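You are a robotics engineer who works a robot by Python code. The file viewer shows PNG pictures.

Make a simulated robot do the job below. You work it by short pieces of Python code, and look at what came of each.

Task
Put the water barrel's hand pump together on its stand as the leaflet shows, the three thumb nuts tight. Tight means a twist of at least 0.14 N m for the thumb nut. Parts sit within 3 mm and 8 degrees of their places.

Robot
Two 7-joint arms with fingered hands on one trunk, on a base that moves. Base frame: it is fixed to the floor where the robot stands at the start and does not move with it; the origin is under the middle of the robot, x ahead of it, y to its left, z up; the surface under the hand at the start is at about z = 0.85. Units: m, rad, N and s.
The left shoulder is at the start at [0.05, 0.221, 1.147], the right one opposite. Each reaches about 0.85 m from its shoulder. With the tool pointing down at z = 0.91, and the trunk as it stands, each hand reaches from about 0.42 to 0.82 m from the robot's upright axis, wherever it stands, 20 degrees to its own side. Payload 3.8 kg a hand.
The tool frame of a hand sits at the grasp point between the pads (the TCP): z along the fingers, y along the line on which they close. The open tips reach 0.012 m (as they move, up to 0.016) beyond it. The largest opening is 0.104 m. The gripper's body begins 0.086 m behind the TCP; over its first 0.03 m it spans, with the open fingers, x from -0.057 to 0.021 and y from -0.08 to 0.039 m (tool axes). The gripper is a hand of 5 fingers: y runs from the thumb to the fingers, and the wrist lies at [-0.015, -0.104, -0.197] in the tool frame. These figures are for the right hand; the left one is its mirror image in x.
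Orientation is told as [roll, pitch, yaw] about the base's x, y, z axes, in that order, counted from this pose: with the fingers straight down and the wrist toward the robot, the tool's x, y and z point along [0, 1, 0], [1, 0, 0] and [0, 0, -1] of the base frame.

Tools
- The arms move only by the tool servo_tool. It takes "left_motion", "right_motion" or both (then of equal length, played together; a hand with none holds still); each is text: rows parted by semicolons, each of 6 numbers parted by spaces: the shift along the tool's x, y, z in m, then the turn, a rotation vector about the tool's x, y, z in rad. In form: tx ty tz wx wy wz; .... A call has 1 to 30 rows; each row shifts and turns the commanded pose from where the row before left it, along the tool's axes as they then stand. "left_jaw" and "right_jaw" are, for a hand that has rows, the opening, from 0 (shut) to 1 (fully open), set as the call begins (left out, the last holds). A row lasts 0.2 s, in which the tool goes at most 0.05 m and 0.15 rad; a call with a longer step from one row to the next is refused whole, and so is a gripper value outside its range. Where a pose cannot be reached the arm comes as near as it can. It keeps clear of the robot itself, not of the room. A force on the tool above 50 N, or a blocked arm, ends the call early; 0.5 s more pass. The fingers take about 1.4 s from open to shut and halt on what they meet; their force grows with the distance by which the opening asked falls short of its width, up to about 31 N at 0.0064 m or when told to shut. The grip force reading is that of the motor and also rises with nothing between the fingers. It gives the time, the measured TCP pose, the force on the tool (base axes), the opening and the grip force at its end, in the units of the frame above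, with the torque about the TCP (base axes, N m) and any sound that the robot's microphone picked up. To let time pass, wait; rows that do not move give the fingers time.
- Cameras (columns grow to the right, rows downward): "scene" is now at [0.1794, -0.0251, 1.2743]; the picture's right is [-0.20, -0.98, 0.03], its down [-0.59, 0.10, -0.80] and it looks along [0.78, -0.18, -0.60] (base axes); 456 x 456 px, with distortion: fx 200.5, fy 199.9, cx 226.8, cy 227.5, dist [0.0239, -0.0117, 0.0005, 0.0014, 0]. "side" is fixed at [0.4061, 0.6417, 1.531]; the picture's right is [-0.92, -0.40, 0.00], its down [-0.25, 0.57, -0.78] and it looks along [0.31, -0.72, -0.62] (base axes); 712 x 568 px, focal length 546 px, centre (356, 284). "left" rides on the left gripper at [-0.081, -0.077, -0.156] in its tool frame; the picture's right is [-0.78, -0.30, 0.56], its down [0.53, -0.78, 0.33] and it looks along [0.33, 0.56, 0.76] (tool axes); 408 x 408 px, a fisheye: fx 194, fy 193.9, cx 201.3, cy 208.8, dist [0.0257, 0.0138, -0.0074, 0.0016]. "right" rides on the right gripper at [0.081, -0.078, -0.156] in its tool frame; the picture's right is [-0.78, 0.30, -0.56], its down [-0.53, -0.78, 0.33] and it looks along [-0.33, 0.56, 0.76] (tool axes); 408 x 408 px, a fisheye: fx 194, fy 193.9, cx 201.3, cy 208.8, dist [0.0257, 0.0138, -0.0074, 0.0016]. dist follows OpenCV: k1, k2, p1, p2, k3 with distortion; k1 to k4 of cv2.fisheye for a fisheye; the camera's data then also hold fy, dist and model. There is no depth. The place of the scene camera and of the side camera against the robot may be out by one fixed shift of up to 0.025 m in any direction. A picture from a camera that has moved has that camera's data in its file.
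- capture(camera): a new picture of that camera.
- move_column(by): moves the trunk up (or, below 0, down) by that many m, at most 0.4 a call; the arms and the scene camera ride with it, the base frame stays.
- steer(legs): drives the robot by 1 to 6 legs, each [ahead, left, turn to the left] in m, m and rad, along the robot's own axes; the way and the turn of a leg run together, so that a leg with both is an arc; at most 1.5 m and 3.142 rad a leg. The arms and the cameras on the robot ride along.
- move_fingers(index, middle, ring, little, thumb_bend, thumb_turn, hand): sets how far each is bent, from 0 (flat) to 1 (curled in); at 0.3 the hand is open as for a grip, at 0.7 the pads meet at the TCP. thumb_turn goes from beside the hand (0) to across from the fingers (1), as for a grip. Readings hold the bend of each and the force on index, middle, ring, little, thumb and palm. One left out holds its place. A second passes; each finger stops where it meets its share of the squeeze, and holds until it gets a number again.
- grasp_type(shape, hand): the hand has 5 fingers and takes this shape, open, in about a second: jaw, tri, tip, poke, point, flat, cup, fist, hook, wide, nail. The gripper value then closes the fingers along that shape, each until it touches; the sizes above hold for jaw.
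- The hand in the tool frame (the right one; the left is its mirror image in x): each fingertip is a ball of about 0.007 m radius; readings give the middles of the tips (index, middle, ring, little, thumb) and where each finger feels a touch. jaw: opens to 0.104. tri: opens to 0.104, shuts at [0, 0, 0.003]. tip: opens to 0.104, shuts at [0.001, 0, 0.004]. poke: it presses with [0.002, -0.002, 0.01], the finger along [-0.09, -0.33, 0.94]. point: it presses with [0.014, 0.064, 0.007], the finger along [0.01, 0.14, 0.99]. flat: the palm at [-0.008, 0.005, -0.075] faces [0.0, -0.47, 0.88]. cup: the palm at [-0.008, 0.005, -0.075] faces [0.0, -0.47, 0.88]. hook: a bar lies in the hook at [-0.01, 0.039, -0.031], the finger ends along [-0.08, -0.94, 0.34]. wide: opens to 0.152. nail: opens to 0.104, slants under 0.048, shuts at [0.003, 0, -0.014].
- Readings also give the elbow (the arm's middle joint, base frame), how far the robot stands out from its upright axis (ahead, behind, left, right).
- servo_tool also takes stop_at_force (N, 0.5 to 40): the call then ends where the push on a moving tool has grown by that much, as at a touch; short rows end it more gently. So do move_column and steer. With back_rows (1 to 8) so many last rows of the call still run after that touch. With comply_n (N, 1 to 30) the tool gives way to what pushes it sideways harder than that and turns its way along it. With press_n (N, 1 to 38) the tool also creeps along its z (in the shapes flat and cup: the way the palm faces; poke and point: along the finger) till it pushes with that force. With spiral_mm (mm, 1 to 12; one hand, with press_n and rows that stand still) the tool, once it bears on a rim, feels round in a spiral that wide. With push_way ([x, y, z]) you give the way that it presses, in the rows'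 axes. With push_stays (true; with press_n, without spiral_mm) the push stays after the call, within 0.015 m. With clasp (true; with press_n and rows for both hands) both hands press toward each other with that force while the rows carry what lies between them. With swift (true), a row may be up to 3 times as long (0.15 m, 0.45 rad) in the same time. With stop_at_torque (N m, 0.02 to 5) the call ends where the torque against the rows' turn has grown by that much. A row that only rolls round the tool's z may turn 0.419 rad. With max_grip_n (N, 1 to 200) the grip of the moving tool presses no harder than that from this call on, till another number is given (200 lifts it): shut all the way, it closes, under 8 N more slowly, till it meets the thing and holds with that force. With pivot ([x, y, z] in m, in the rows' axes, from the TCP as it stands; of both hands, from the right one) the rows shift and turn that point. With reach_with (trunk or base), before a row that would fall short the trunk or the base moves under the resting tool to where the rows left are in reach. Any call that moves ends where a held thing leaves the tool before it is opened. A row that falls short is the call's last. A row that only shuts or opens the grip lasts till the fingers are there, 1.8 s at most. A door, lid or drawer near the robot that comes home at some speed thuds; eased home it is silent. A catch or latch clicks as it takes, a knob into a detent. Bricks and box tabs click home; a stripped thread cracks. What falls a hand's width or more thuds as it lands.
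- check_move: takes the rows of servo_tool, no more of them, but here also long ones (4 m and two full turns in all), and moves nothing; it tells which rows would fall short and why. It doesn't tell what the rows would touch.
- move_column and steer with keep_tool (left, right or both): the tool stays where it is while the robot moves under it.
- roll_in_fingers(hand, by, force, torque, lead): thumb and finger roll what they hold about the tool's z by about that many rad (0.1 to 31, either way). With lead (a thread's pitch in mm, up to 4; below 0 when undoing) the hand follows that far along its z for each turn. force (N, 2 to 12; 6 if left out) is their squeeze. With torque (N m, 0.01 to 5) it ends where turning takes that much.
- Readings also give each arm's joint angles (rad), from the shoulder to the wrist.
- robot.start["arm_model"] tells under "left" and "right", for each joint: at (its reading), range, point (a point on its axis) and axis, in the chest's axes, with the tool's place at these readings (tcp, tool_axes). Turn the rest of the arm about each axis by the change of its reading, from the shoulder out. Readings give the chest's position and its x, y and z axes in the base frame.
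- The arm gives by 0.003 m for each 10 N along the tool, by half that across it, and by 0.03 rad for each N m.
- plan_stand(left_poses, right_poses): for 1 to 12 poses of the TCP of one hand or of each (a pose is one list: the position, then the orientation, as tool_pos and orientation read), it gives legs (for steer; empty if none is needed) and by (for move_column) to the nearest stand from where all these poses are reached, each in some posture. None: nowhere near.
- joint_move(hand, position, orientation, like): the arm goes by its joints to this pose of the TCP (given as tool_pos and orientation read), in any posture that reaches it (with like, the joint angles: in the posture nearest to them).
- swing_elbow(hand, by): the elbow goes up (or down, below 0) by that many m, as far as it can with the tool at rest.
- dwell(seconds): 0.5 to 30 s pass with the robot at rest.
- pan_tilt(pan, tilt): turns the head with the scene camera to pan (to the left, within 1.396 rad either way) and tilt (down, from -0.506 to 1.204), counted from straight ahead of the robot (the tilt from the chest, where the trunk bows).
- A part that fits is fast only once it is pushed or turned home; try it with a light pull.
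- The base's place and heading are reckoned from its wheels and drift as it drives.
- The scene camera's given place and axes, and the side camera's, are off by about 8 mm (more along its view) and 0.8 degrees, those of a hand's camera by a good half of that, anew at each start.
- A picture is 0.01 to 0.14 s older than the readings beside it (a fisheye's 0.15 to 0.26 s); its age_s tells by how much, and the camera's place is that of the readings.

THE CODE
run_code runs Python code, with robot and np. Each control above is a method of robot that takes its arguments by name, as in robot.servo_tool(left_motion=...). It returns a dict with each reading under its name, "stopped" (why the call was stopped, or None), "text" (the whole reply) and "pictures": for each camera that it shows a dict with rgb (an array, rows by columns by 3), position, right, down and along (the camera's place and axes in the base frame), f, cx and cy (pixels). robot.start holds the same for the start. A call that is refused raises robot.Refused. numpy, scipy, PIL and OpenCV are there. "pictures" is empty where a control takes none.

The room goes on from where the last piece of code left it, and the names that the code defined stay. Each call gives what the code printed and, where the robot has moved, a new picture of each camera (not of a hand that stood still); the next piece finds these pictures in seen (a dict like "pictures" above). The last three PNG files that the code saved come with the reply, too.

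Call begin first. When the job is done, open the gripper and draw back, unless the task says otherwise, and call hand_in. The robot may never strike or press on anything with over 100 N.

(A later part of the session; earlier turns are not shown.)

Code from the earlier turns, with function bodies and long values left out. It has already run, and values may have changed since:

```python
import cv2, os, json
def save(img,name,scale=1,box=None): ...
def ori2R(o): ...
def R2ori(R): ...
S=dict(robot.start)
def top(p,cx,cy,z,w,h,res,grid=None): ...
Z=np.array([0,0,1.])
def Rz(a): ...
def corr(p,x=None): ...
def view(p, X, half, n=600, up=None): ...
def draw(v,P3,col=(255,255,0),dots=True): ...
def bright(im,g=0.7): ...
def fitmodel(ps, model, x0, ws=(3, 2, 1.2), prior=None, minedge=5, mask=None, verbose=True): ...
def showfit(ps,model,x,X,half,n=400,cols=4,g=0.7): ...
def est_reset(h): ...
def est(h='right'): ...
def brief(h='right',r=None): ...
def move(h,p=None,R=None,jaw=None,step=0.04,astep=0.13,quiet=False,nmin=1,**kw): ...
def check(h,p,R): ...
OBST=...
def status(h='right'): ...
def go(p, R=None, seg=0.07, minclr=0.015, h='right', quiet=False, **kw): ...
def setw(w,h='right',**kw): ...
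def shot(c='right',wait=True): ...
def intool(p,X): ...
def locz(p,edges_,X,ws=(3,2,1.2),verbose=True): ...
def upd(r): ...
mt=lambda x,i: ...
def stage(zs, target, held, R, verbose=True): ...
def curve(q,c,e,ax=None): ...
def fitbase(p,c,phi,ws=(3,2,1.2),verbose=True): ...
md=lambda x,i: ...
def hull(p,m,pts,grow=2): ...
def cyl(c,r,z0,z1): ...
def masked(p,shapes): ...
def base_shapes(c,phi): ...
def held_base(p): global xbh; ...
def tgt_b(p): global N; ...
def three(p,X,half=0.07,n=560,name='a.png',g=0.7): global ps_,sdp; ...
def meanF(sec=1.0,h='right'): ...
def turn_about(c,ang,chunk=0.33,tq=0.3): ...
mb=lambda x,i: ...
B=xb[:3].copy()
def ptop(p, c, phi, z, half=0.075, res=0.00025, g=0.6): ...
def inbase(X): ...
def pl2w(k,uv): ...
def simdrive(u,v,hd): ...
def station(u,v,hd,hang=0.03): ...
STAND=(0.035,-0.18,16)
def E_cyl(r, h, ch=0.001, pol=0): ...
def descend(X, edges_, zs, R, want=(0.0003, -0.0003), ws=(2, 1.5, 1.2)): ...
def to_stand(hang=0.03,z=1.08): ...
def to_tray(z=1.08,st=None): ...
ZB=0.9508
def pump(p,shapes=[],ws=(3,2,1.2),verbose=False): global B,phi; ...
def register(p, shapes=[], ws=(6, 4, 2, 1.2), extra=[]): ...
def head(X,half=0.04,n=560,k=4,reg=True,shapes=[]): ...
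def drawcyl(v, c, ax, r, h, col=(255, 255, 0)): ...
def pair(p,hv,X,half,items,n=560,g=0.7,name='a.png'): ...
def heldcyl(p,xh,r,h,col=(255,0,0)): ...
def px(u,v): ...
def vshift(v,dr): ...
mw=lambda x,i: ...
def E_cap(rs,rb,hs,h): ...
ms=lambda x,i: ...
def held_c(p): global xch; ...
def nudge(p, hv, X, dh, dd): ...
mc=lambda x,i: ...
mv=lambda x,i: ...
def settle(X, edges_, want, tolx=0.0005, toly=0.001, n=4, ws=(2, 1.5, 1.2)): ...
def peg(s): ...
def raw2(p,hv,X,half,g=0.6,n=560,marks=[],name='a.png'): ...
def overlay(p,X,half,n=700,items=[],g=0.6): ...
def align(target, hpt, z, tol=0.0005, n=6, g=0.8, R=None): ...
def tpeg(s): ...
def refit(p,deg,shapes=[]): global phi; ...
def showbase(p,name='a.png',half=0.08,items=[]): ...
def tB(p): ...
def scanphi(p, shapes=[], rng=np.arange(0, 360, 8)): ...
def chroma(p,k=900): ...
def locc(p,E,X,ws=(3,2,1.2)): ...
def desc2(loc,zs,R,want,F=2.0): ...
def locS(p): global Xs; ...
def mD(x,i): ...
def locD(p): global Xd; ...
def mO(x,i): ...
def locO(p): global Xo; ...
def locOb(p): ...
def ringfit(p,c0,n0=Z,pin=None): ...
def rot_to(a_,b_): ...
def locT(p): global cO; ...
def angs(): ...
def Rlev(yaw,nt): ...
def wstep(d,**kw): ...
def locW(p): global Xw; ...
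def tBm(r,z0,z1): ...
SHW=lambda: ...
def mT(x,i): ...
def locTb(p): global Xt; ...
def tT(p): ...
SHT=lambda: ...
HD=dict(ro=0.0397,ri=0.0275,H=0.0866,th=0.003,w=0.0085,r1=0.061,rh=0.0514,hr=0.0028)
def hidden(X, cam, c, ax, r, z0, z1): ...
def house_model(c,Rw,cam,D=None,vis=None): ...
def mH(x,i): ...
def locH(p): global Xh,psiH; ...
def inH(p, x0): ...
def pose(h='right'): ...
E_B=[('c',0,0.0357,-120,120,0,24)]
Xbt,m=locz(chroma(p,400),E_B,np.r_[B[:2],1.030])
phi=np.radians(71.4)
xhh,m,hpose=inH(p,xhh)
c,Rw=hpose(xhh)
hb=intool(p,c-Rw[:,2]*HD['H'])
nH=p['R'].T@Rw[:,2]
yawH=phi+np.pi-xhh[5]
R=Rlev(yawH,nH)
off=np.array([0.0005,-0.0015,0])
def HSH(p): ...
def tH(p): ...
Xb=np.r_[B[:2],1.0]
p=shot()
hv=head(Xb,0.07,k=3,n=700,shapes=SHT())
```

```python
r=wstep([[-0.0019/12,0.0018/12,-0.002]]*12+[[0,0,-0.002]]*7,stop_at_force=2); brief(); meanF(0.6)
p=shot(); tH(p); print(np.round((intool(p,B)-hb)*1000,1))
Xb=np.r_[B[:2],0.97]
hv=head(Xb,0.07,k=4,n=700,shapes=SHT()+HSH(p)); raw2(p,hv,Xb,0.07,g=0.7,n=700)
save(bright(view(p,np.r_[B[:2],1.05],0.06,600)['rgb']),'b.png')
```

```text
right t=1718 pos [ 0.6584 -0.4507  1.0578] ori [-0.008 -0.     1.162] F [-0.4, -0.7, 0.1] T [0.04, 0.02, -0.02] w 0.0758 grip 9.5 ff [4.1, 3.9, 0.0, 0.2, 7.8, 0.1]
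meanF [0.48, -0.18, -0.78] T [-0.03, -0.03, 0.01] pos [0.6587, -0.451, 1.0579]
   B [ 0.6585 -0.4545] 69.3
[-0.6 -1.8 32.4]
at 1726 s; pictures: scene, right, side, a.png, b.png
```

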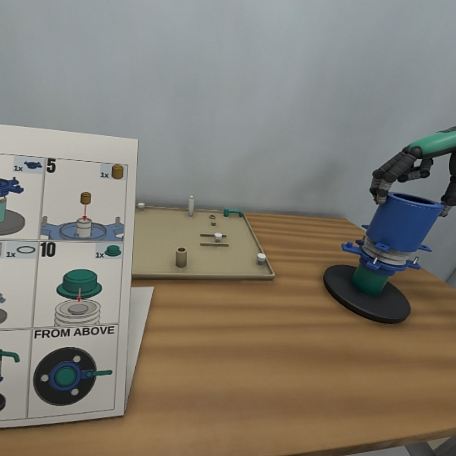

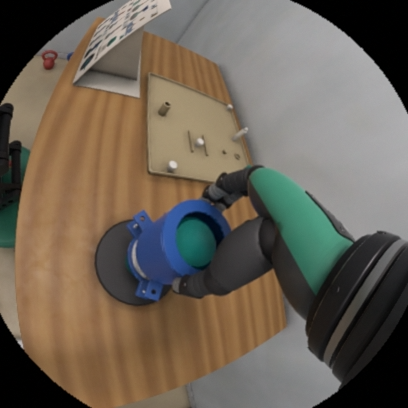

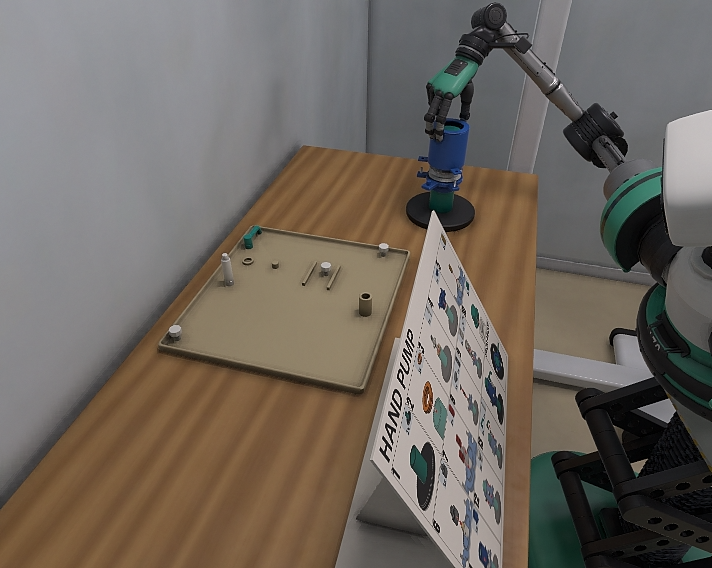

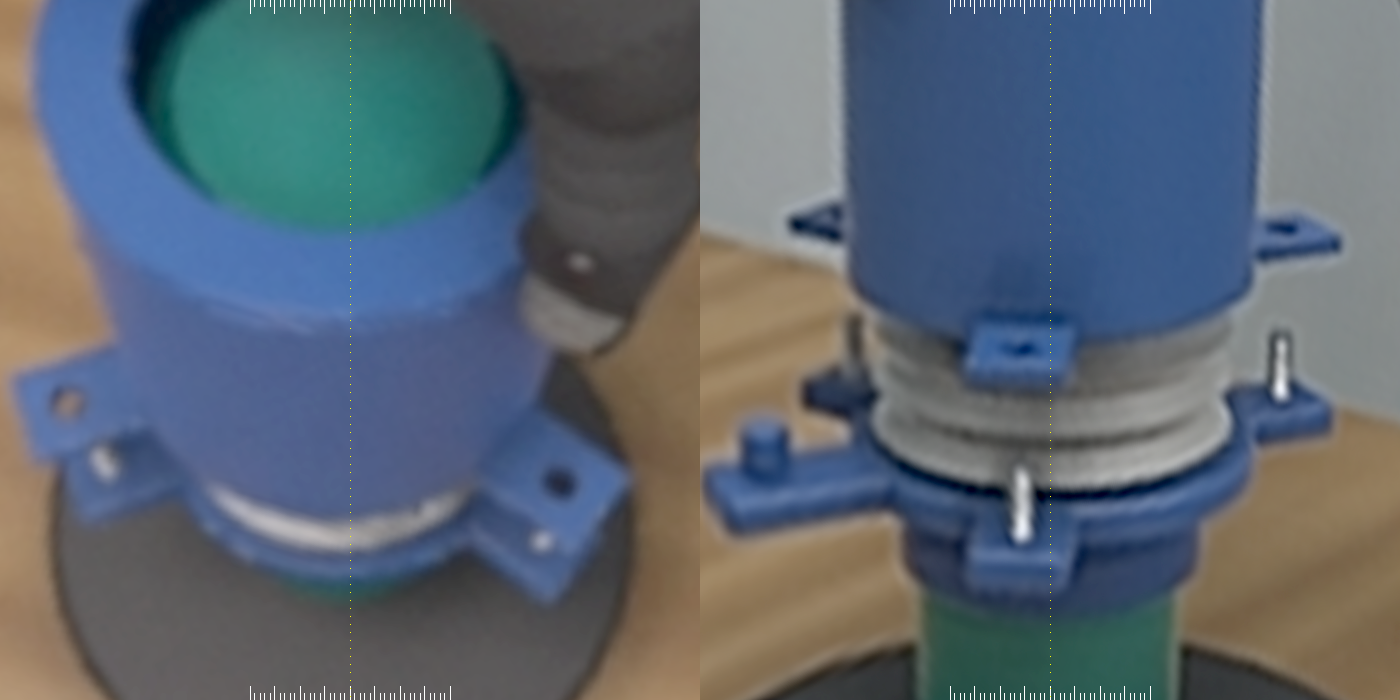

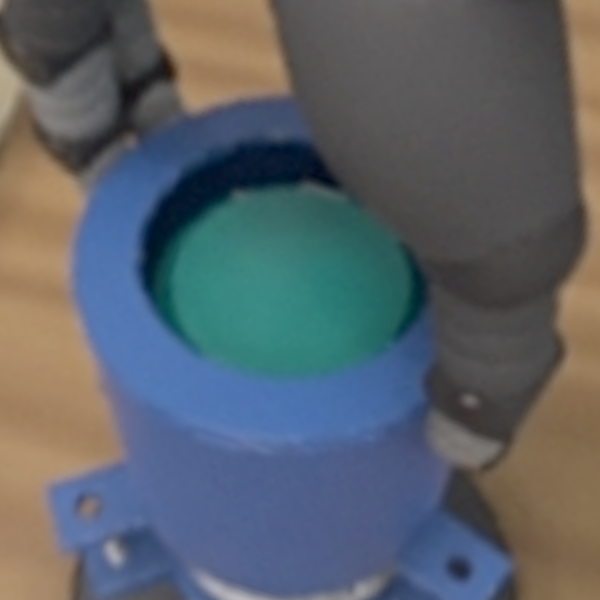

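```python
def onzv(v,uv,z):
    d=np.array(v['along'])+np.array(v['right'])*(uv[0]-v['cx'])/v['f']+np.array(v['down'])*(uv[1]-v['cy'])/v['f']; o=np.array(v['position']); return o+d*(z-o[2])/d[2]
v=view(p,Xb,0.07,700); zl=(p['tcp']+p['R']@hb)[2]+0.002
for hole,stud,zs in(((68,403),(101,456),0.966),((68,403),(112,472),0.953),((561,483),(541,542),0.953)):
    print(np.round((onzv(v,stud,zs)-onzv(v,hole,zl))*1000,1))
ims=[]
for k in(0,1):
    Xs_=np.r_[B[:2],0.965]+Rz(np.radians(71+60+120*k))@[0.0512,0,0]
    w=view(p,Xs_,0.025,500); w['rgb']=bright(w['rgb']); w['rgb'][::8,250]=(255,255,0); ims.append(w['rgb'])
save(np.hstack(ims),'a.png')
```

```text
[ -2.2  -4.1 -19.2]
[ -1.2  -3.6 -32.2]
[ -1.4  -1.1 -32.2]
at 1726 s; pictures: a.png
```

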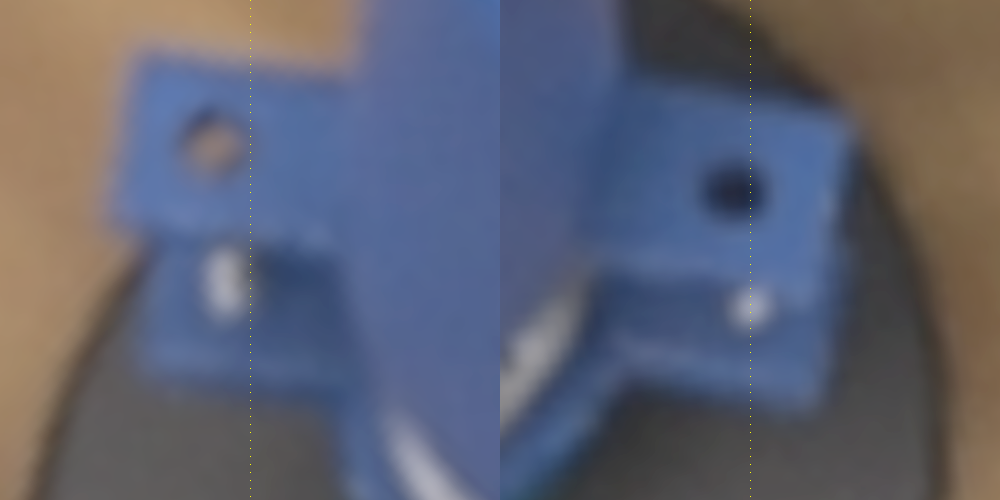

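```python
r=wstep([[0.0014/5,-0.0012/5,-0.001]]*5+[[0,0,-0.001]]*5,stop_at_force=2); brief(); meanF(0.6)
def lugviews(p,name='a.png'):
    ims=[]
    for k in(0,1):
        Xs_=np.r_[B[:2],0.965]+Rz(np.radians(71+60+120*k))@[0.0512,0,0]
        w=view(p,Xs_,0.025,500); w['rgb']=bright(w['rgb']); w['rgb'][::8,250]=(255,255,0); ims.append(w['rgb'])
    ims.append(bright(view(p,np.r_[B[:2],1.05],0.05,500)['rgb']))
    save(np.hstack(ims),name)
p=shot(); lugviews(p)
hv=head(Xb,0.07,k=4,n=900,reg=False); save(bright(hv['rgb']),'b.png')
```

```text
right t=1728 pos [ 0.6598 -0.4518  1.0484] ori [-0.008 -0.     1.162] F [0.5, -0.7, -0.5] T [0.01, -0.03, 0.03] w 0.0748 grip 10.0 ff [4.4, 3.8, 0.0, 0.0, 7.8, 0.0]
meanF [0.24, -0.02, -0.72] T [0.01, -0.01, 0.01] pos [0.66, -0.452, 1.05]
at 1735 s; pictures: scene, right, side, a.png, b.png
```

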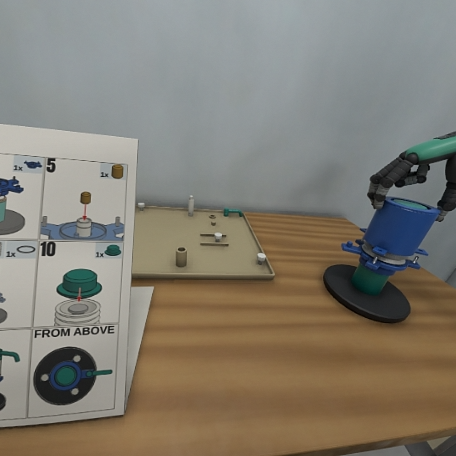

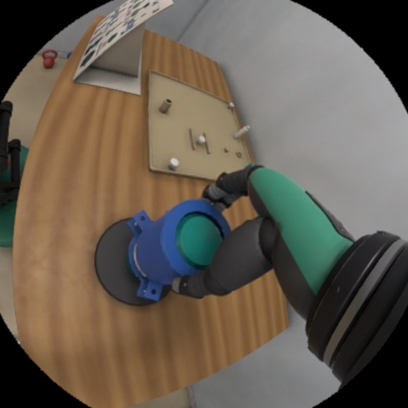

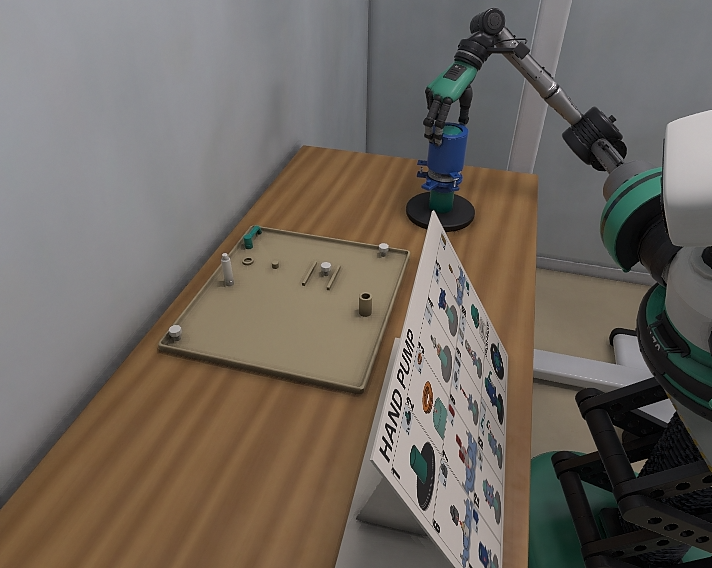

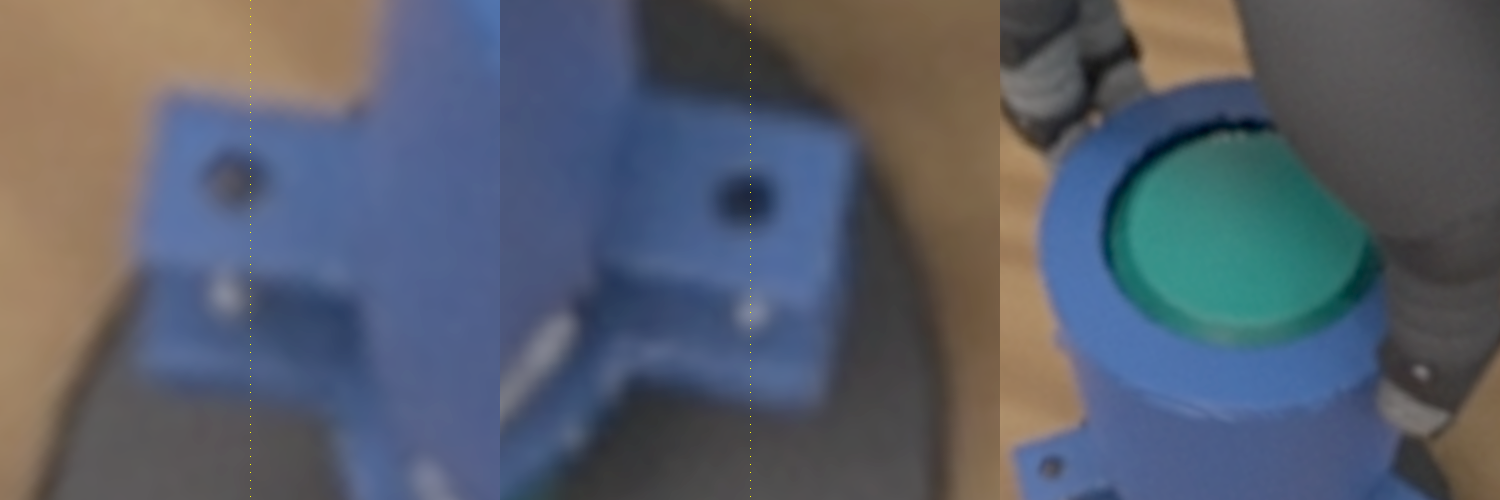

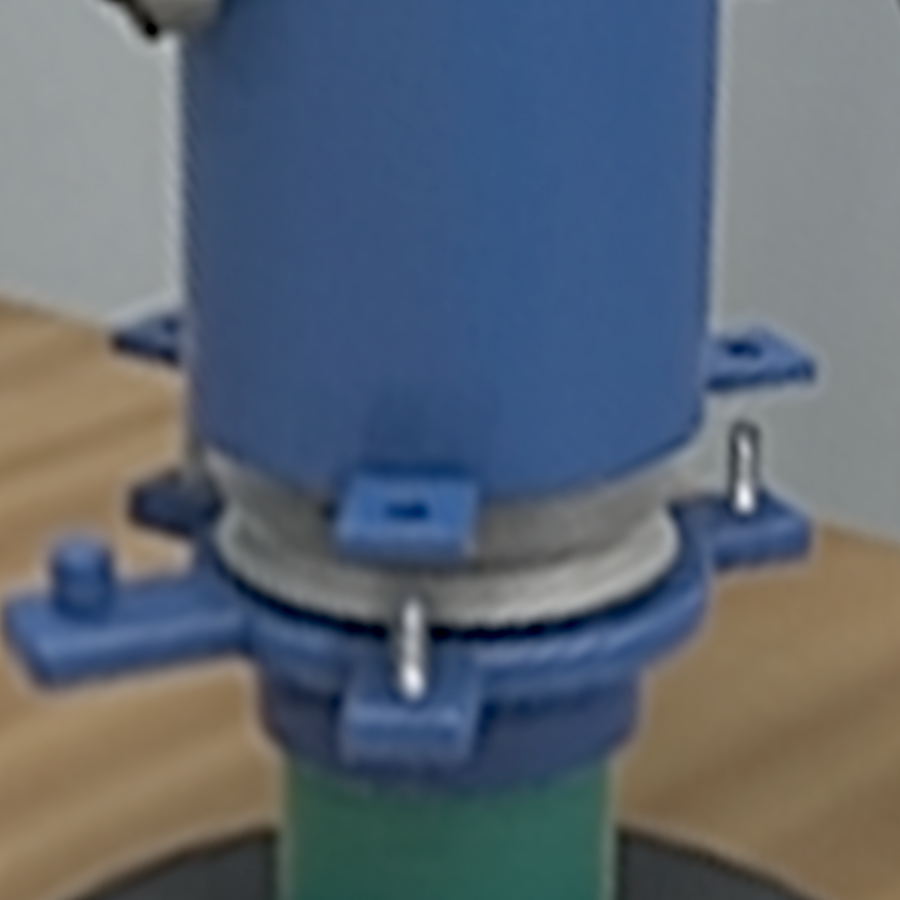

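```python
r=wstep([[-0.0002,-0.0002,-0.001]]*2+[[0,0,-0.001]]*25,stop_at_force=2.5); brief(); print(r.get('heard')); meanF(0.6)
p=shot(); lugviews(p)
hv=head(Xb,0.07,k=3,n=900,reg=False); save(bright(hv['rgb']),'b.png')
```

```text
>> stopped in row 26 (right hand): the force on the tool changed by as much as was asked; the commanded pose now lies on the row's line, as far along as the tool got
right t=1741 pos [ 0.6604 -0.4512  1.0251] ori [-0.008 -0.002  1.162] F [-0.8, 0.2, 1.0] T [0.04, -0.03, 0.0] w 0.0730 grip 10.5 ff [3.8, 3.7, 0.0, 0.0, 7.9, 0.1]
None
meanF [-0.13, 0.32, 0.7] T [0.09, -0.06, -0.01] pos [0.6595, -0.4518, 1.0247]
at 1747 s; pictures: scene, right, side, a.png, b.png
```

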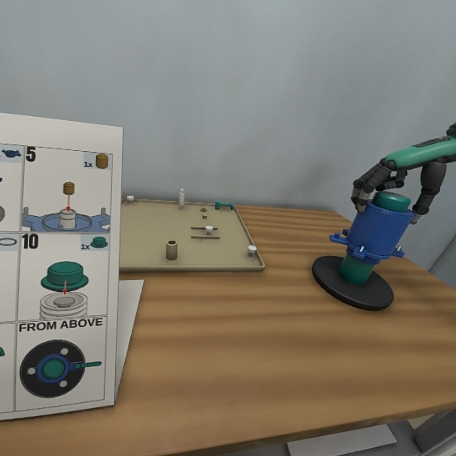

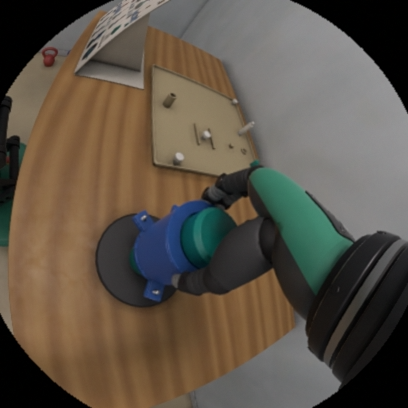

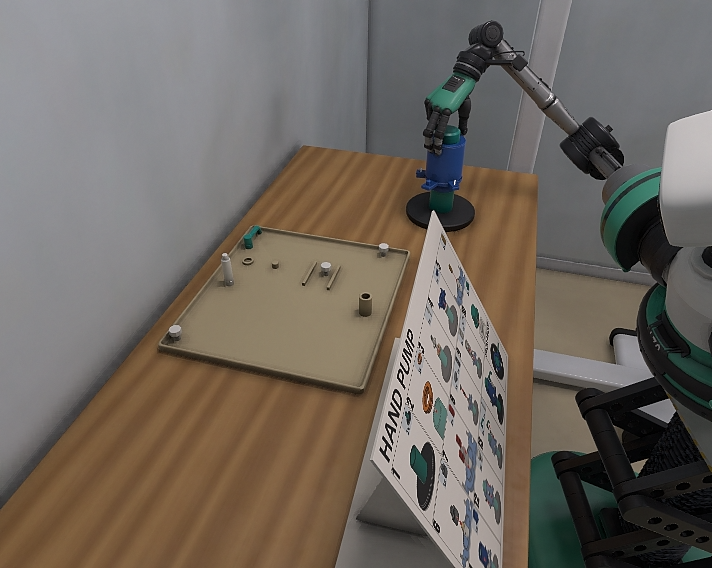

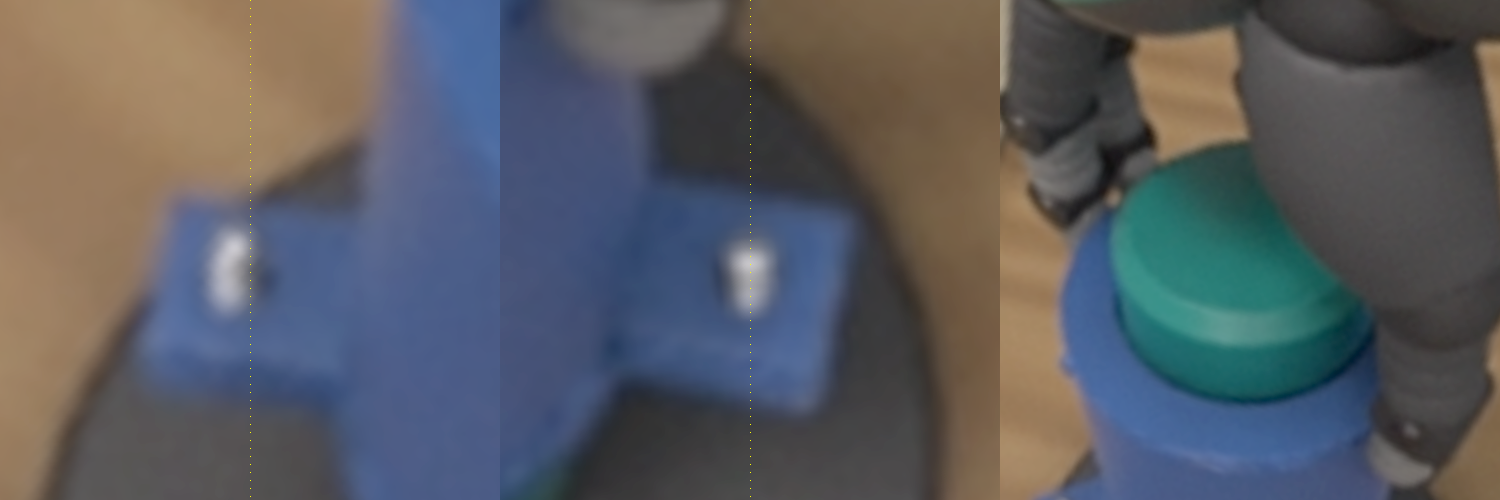

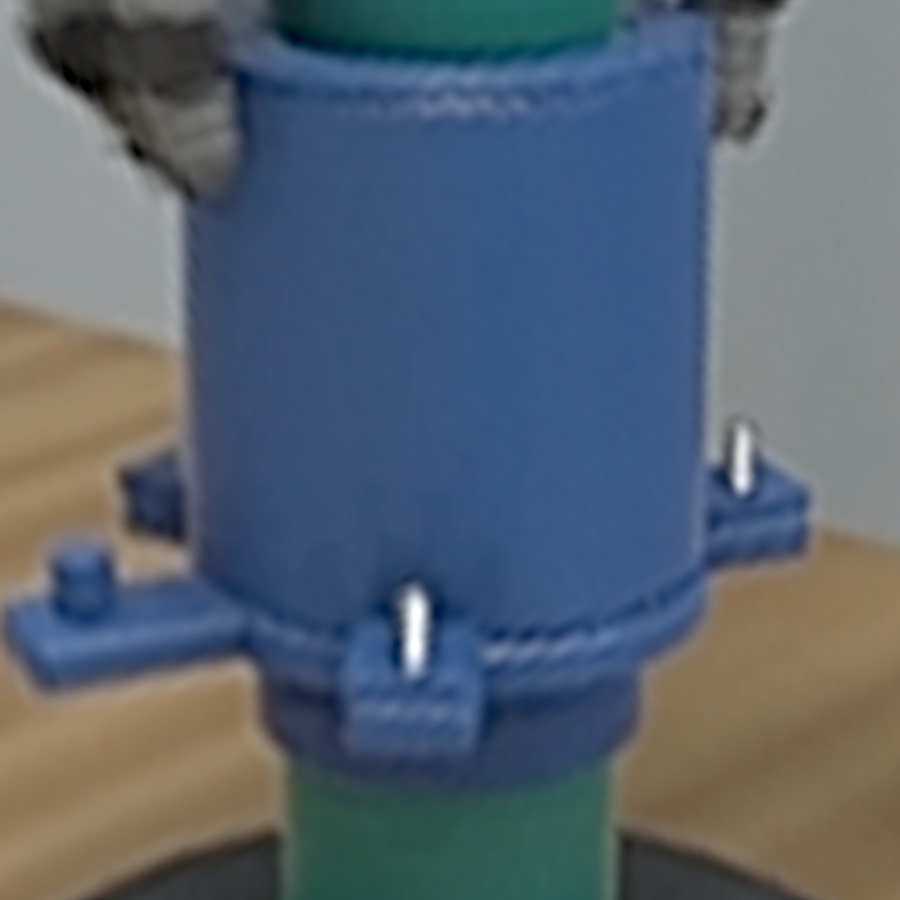

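```python
r=wstep([[0,0,0.0003]]); setw(0.096)
p0,R=est(); r=move('right',p0+[0,0,0.065],R,step=0.008,stop_at_force=2)
go(np.r_[B[:2]+[0.07,0.05],1.10],0.9)
OBST['core']=(B[:2].copy(),0.041,1.06)
p=shot()
Xh=np.r_[B[:2],ZB+HD['H']]; psiH=np.radians(251)
SHH=lambda:[cyl(np.r_[B[:2],ZB],0.028,0.083,0.107)]
def hfit(p,shapes=[],verbose=False,ws=(3,2,1.2)):
    # the assembled pump: housing top, sides and lugs (lug + arm = 9 mm thick)
    global B,phi
    q=masked(p,SHH()+shapes); cam=np.array(corr(p)['position']); c=np.r_[B[:2],ZB+HD['H']]
    def mod(x,vis=None):
        (c_,ax,es),vis=house_model(np.r_[x[:2],c[2]],Rz(x[2]+np.pi),cam,None,vis)
        es=[es[0],es[3],es[4],es[6][:3]+(0.009,None,0)]
        return (c_,ax,es),vis
    x0=np.r_[B[:2],phi]; vis=mod(x0)[1]; m=lambda x,i:[mod(x,vis)[0]]
    x=fitmodel([q],m,x0,ws=ws,verbose=verbose,prior=lambda x:np.array([(x[2]-x0[2])/0.1*0.3])); B=np.r_[x[:2],ZB]; phi=x[2]; return m,x
phi=np.radians(71); m,x=hfit(p,verbose=True); print(B,np.degrees(phi))
save(showfit([p],m,x,np.r_[B[:2],1.0],0.09,700),'a.png')
hv=head(np.r_[B[:2],0.995],0.08,k=4,n=900,reg=False); save(bright(hv['rgb']),'b.png')
```

```text
right t=1752 pos [ 0.6594 -0.4524  1.0894] ori [-0.009 -0.001  1.163] F [0.2, 0.5, -0.1] T [0.0, -0.02, -0.02] w 0.0969 grip 0.0 ff [0.0, 0.0, 0.0, 0.1, 0.1, 0.1]
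at [ 0.7289 -0.4049  1.1002] [-0.002 -0.001  0.903] clr ('core', 16, 0.138) q [0.068, 1.976, 0.674, 1.201, 2.182, -1.517, -0.531]
fit [ 0.6597 -0.4527  1.247 ] n 44 med 0.17
[ 0.6597 -0.4527  0.9508] 71.44498099428105
at 1760 s; pictures: scene, right, side, a.png, b.png
```

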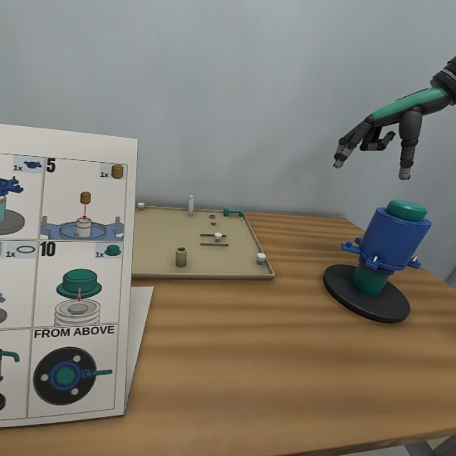

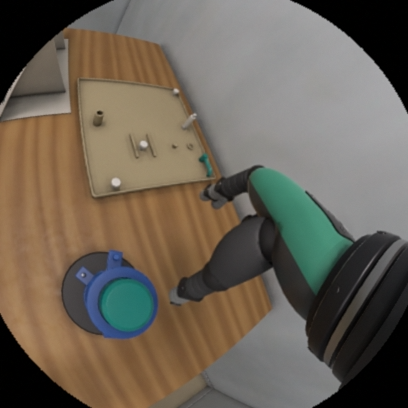

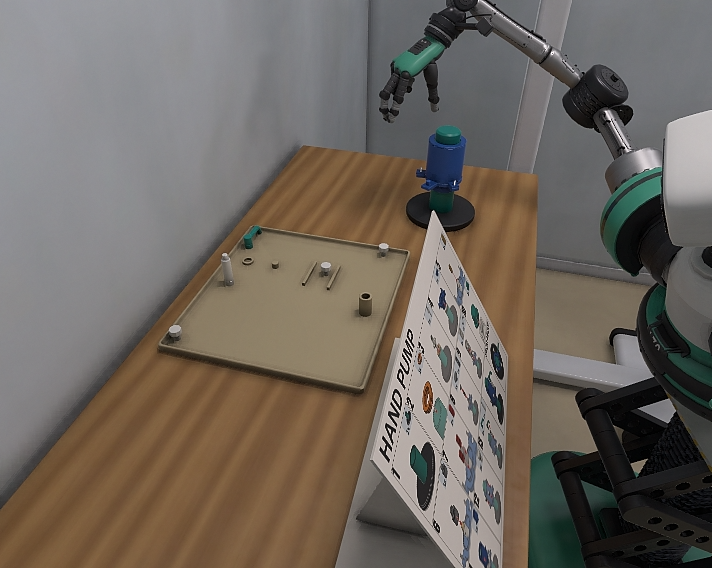

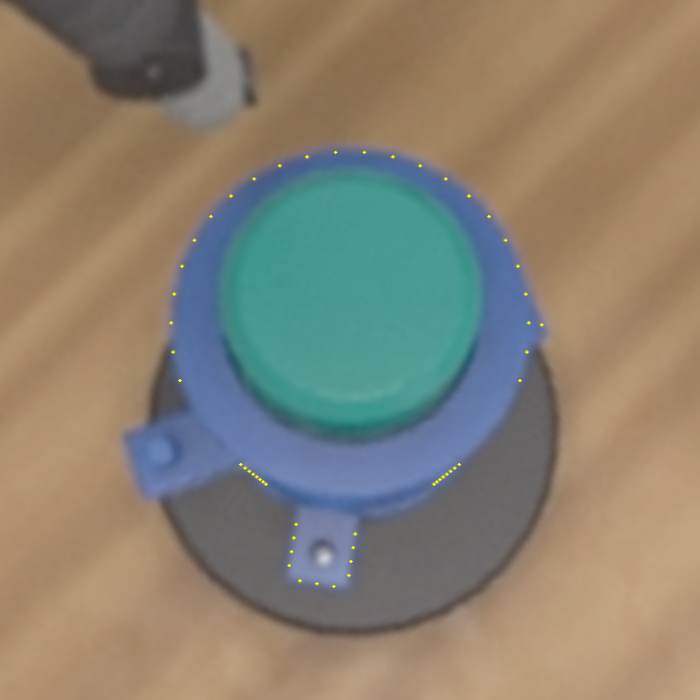

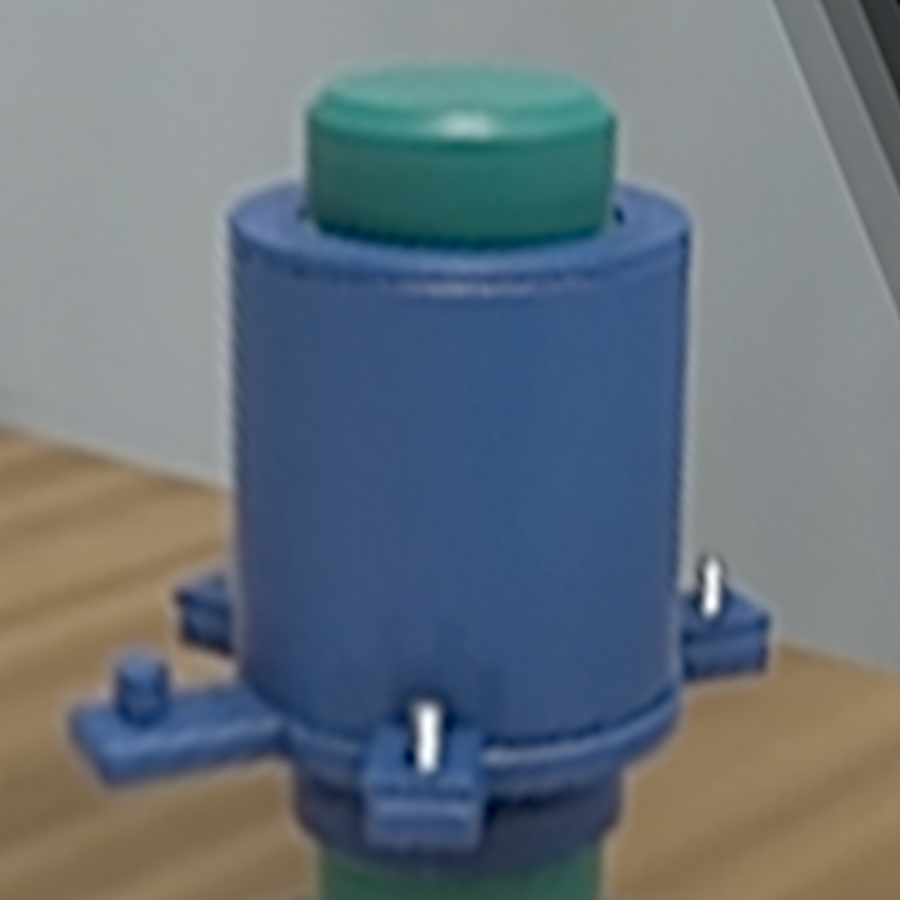

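```python
go([0.73,-0.28,1.08],0.6)
upd(robot.grasp_type(shape='tip',hand='right')); upd(robot.dwell(seconds=1)); setw(0.034)
go([0.74,-0.225,0.96],0.6); pA=shot()
go([0.72,-0.235,0.915],0.1); pB=shot()
Xn=np.array([0.717,-0.237,0.87])
hv=head(Xn,0.03,k=6,n=560,reg=False)
save(bright(np.hstack([view(pA,Xn,0.03,560)['rgb'],view(pB,Xn,0.03,560)['rgb'],hv['rgb']]),0.9),'a.png')
save(top(corr(pA),0.717,-0.237,0.881,0.06,0.06,0.0001,grid=0.005),'b.png')
```

```text
at [ 0.7301 -0.2804  1.0805] [ 0.002 -0.     0.599] clr ('core', 16, 0.135) q [0.054, 2.119, 0.621, 1.52, 2.054, -1.227, 0.089]
at [ 0.7405 -0.2247  0.9589] [0.002 0.002 0.598] clr ('core', 11, 0.075) q [-0.106, 2.119, 0.538, 1.731, 1.901, -0.916, 0.283]
at [ 0.7201 -0.2354  0.9148] [-0.002  0.     0.095] clr ('core', 12, 0.081) q [0.0, 2.238, 0.337, 1.957, 1.555, -0.932, 1.114]
at 1781 s; pictures: scene, right, side, a.png, b.png
```

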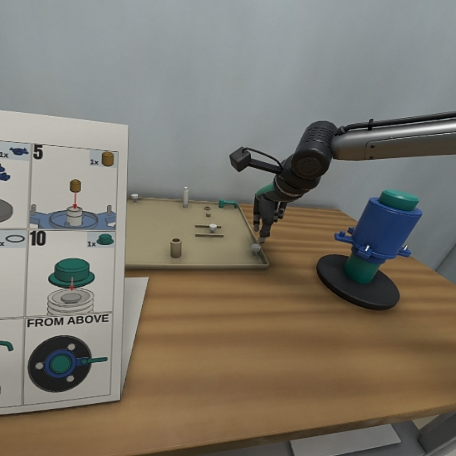

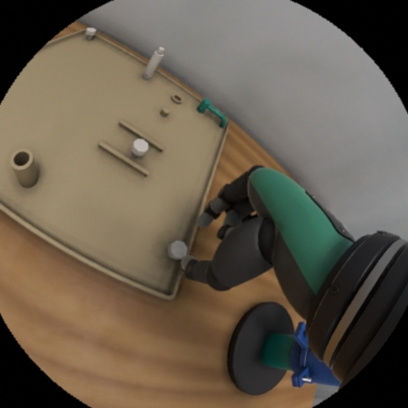

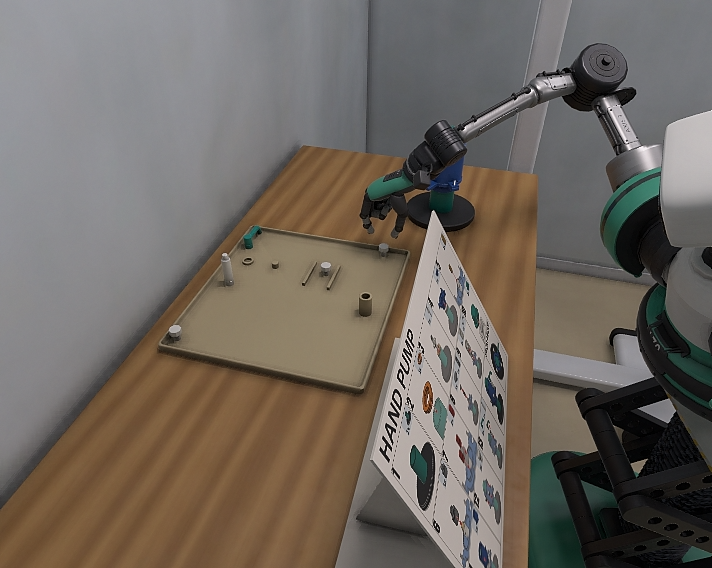

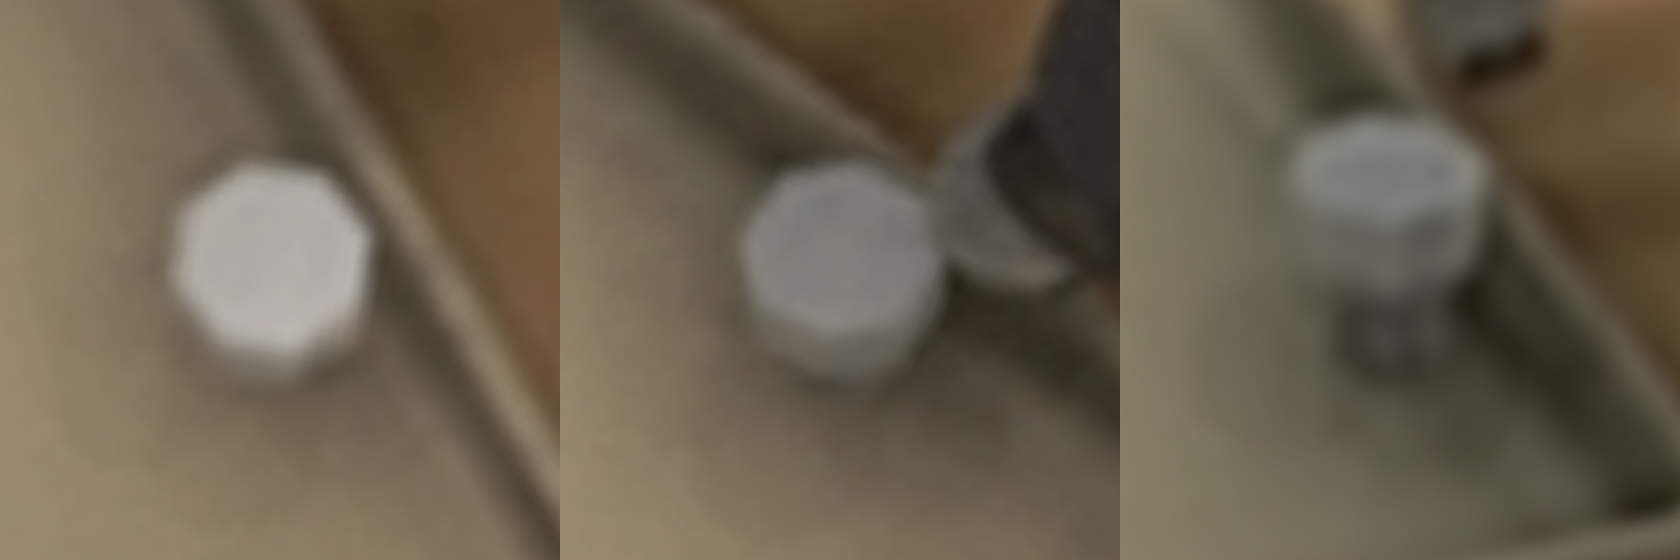

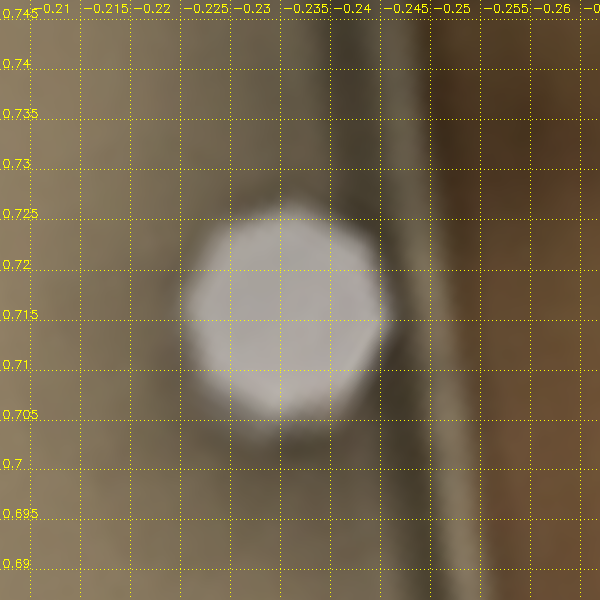

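```python
nN=np.array([0.12,0,-0.9928])
def stud(k=1,z=0.966): return np.r_[B[:2],z]+Rz(phi+np.radians(60+120*k))@[0.0512,0,0]
for yaw in(-0.2,-0.33,-0.5): print(yaw,[check('right',stud(1,z),Rlev(yaw,nN))[:120] for z in(1.08,0.975)])
def octE(a0,r=0.0099,h=0.0105):
    P=[];N=[]
    for k in range(8):
        Rk=Rz(a0+k*np.pi/4)
        for t in(-0.002,0,0.002): P.append(Rk@[r,t,0]); N.append(Rk@[1,0,0])
    return [('o',np.array(P),np.array(N,float),h,None,0)]
def locN(p,verbose=False,fix=False):
    global Xn,aN
    m=lambda x,i:[(np.r_[x[:2],Xn[2]],Z,[e[:3]+(0.0,None,0) for e in octE(x[2])] )]
    x0=np.r_[Xn[:2],aN]
    x=fitmodel([p],m,x0,verbose=verbose,prior=lambda x:np.array([(x[2]-x0[2])/(0.01 if fix else 0.2)*0.3])); Xn=np.r_[x[:2],Xn[2]]; aN=x[2]; return Xn
Xn=np.array([0.7158,-0.2357,0.880]); aN=np.radians(18.5)
m=lambda x,i:[(x[:3],Z,[e[:3]+(0.0,None,0) for e in octE(x[3],x[4])])]
x=fitmodel([pA,pB],m,np.r_[Xn,aN,0.0099]); print(np.degrees(x[3])); save(showfit([pA,pB],m,x,x[:3],0.025,500),'b.png')
Xn=x[:3].copy(); aN=x[3]
```

```text
-0.2 ['every row is in reach', 'every row is in reach']
-0.33 ['every row is in reach', 'every row is in reach']
-0.5 ['every row is in reach', 'every row is in reach']
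fit [ 0.7162 -0.236   0.8795  0.2771  0.0099] n 43 med 0.10
15.877853691733982
at 1781 s; pictures: scene, side, b.png
```

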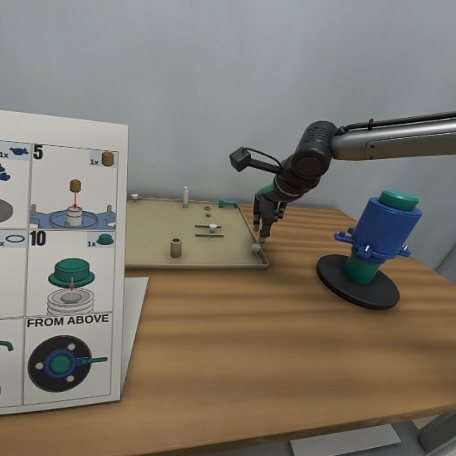

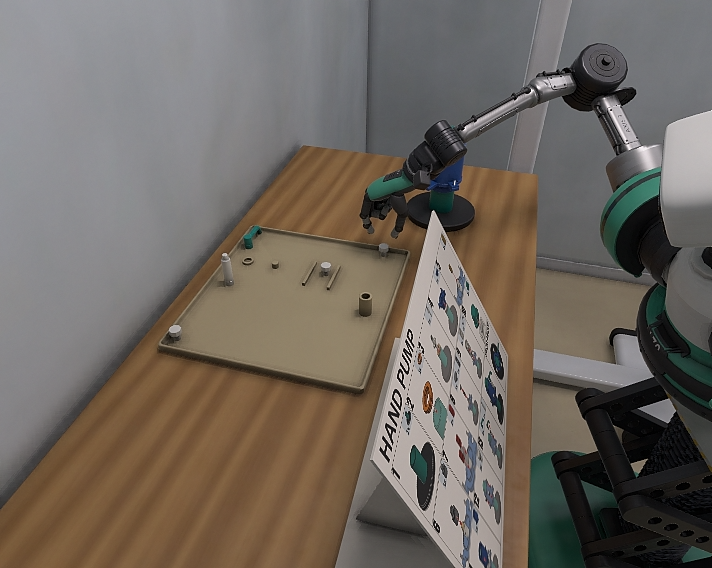

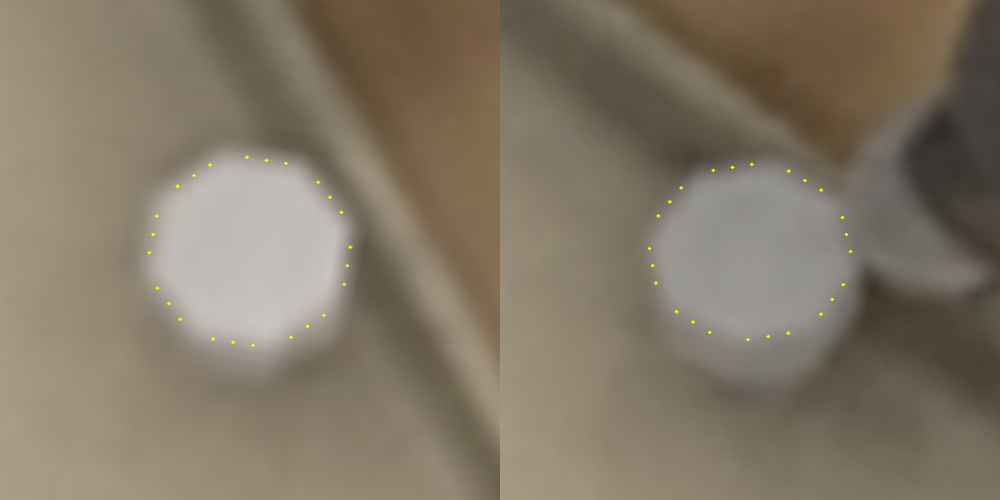

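```python
status()
print(B,phi,ZB,Xn,aN,nN)
print(S.keys())
```

```text
right q [-0.002, 2.238, 0.339, 1.957, 1.557, -0.932, 1.11] elbow uv [ 0.327 -0.56 ] z 1.182 clr ('core', 12, 0.095) chest z 1.0234
[ 0.6597 -0.4527  0.9508] 1.2469501523749764 0.9508 [ 0.7162 -0.236   0.8795] 0.27712082507069474 [ 0.12    0.     -0.9928]
dict_keys(['stopped', 'text', 'time_s', 'left_tool_pos', 'left_orientation', 'left_force', 'left_torque', 'left_width', 'left_finger_force', 'left_shape', 'left_bend', 'left_finger forces', 'left_fingertips', 'left_joint angles', 'left_elbow', 'right_tool_pos', 'right_orientation', 'right_force', 'right_torque', 'right_width', 'right_finger_force', 'right_shape', 'right_bend', 'right_finger forces', 'right_fingertips', 'right_joint angles', 'right_elbow', 'trunk travel left (down, up)', 'robot x, y, heading', 'stands out', 'chest position', 'chest axes', 'head pan, tilt', 'pictures', 'arm_model', 'taken', "left joints allow a turn about the tool's z of", 'left hand out of reach, approached as far as the arm can', 'left_mean force', 'right_mean force', "right joints allow a turn about the tool's z of", 'right hand out of reach, approached as far as the arm can', 'stopped in row 8 (right hand)', 'stopped in row 4 (right hand)', 'stopped in row 7 (right hand)', 'stopped in row 6 (right hand)', 'stopped in row 18 (right hand)', 'stopped in row 5 (right hand)', 'stopped in row 10 (right hand)', 'heard', 'stopped in row 14 (right hand)', 'the right tool went since the first touch', 'stopped in row 9 (right hand)', 'fingers rolled', 'strokes', 'stopped in row 2 (right hand)', 'stopped in row 12 (right hand)', 'stopped in row 17 (right hand)', 'stopped in row 11 (right hand)', 'stopped in row 16 (right hand)', 'stopped in row 26 (right hand)'])
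at 1781 s; pictures: none, as the robot has not moved
```

```python
p=shot(); locN(p,True); print(Xn,aN,intool(p,Xn))
v=view(p,Xn-[0,0,0.005],0.04,600); v['rgb']=bright(v['rgb'])
for e in octE(aN): draw(v,curve(v,Xn,e,Z)[0])
sc=shot('scene',False); sd=shot('side',False)
save(np.hstack([v['rgb'],cv2.resize(sc['rgb'],(600,600)),cv2.resize(sd['rgb'],(752,600))]),'a.png')
brief(); print(S['right_fingertips'],S['right_shape'])
```

```text
fit [ 0.7158 -0.2362  0.3068] n 20 med 0.16
[ 0.7158 -0.2362  0.8795] 0.30679286180763055 [-0.     -0.0039  0.0347]
right t=1782 pos [ 0.7197 -0.2358  0.9142] ori [-0.001  0.001  0.096] F [-0.4, 0.4, 1.3] T [-0.03, -0.02, 0.02] w 0.0355 grip 0.1 ff [0.0, 0.0, 0.0, 0.1, 0.0, 0.0]
[[0.0005, 0.0238, 0.0044], [-0.0087, -0.0038, -0.0467], [-0.0248, -0.0067, -0.055], [-0.0357, -0.0084, -0.0615], [0.0001, -0.0242, 0.0027]] tip
at 1782 s; pictures: scene, side, a.png
```

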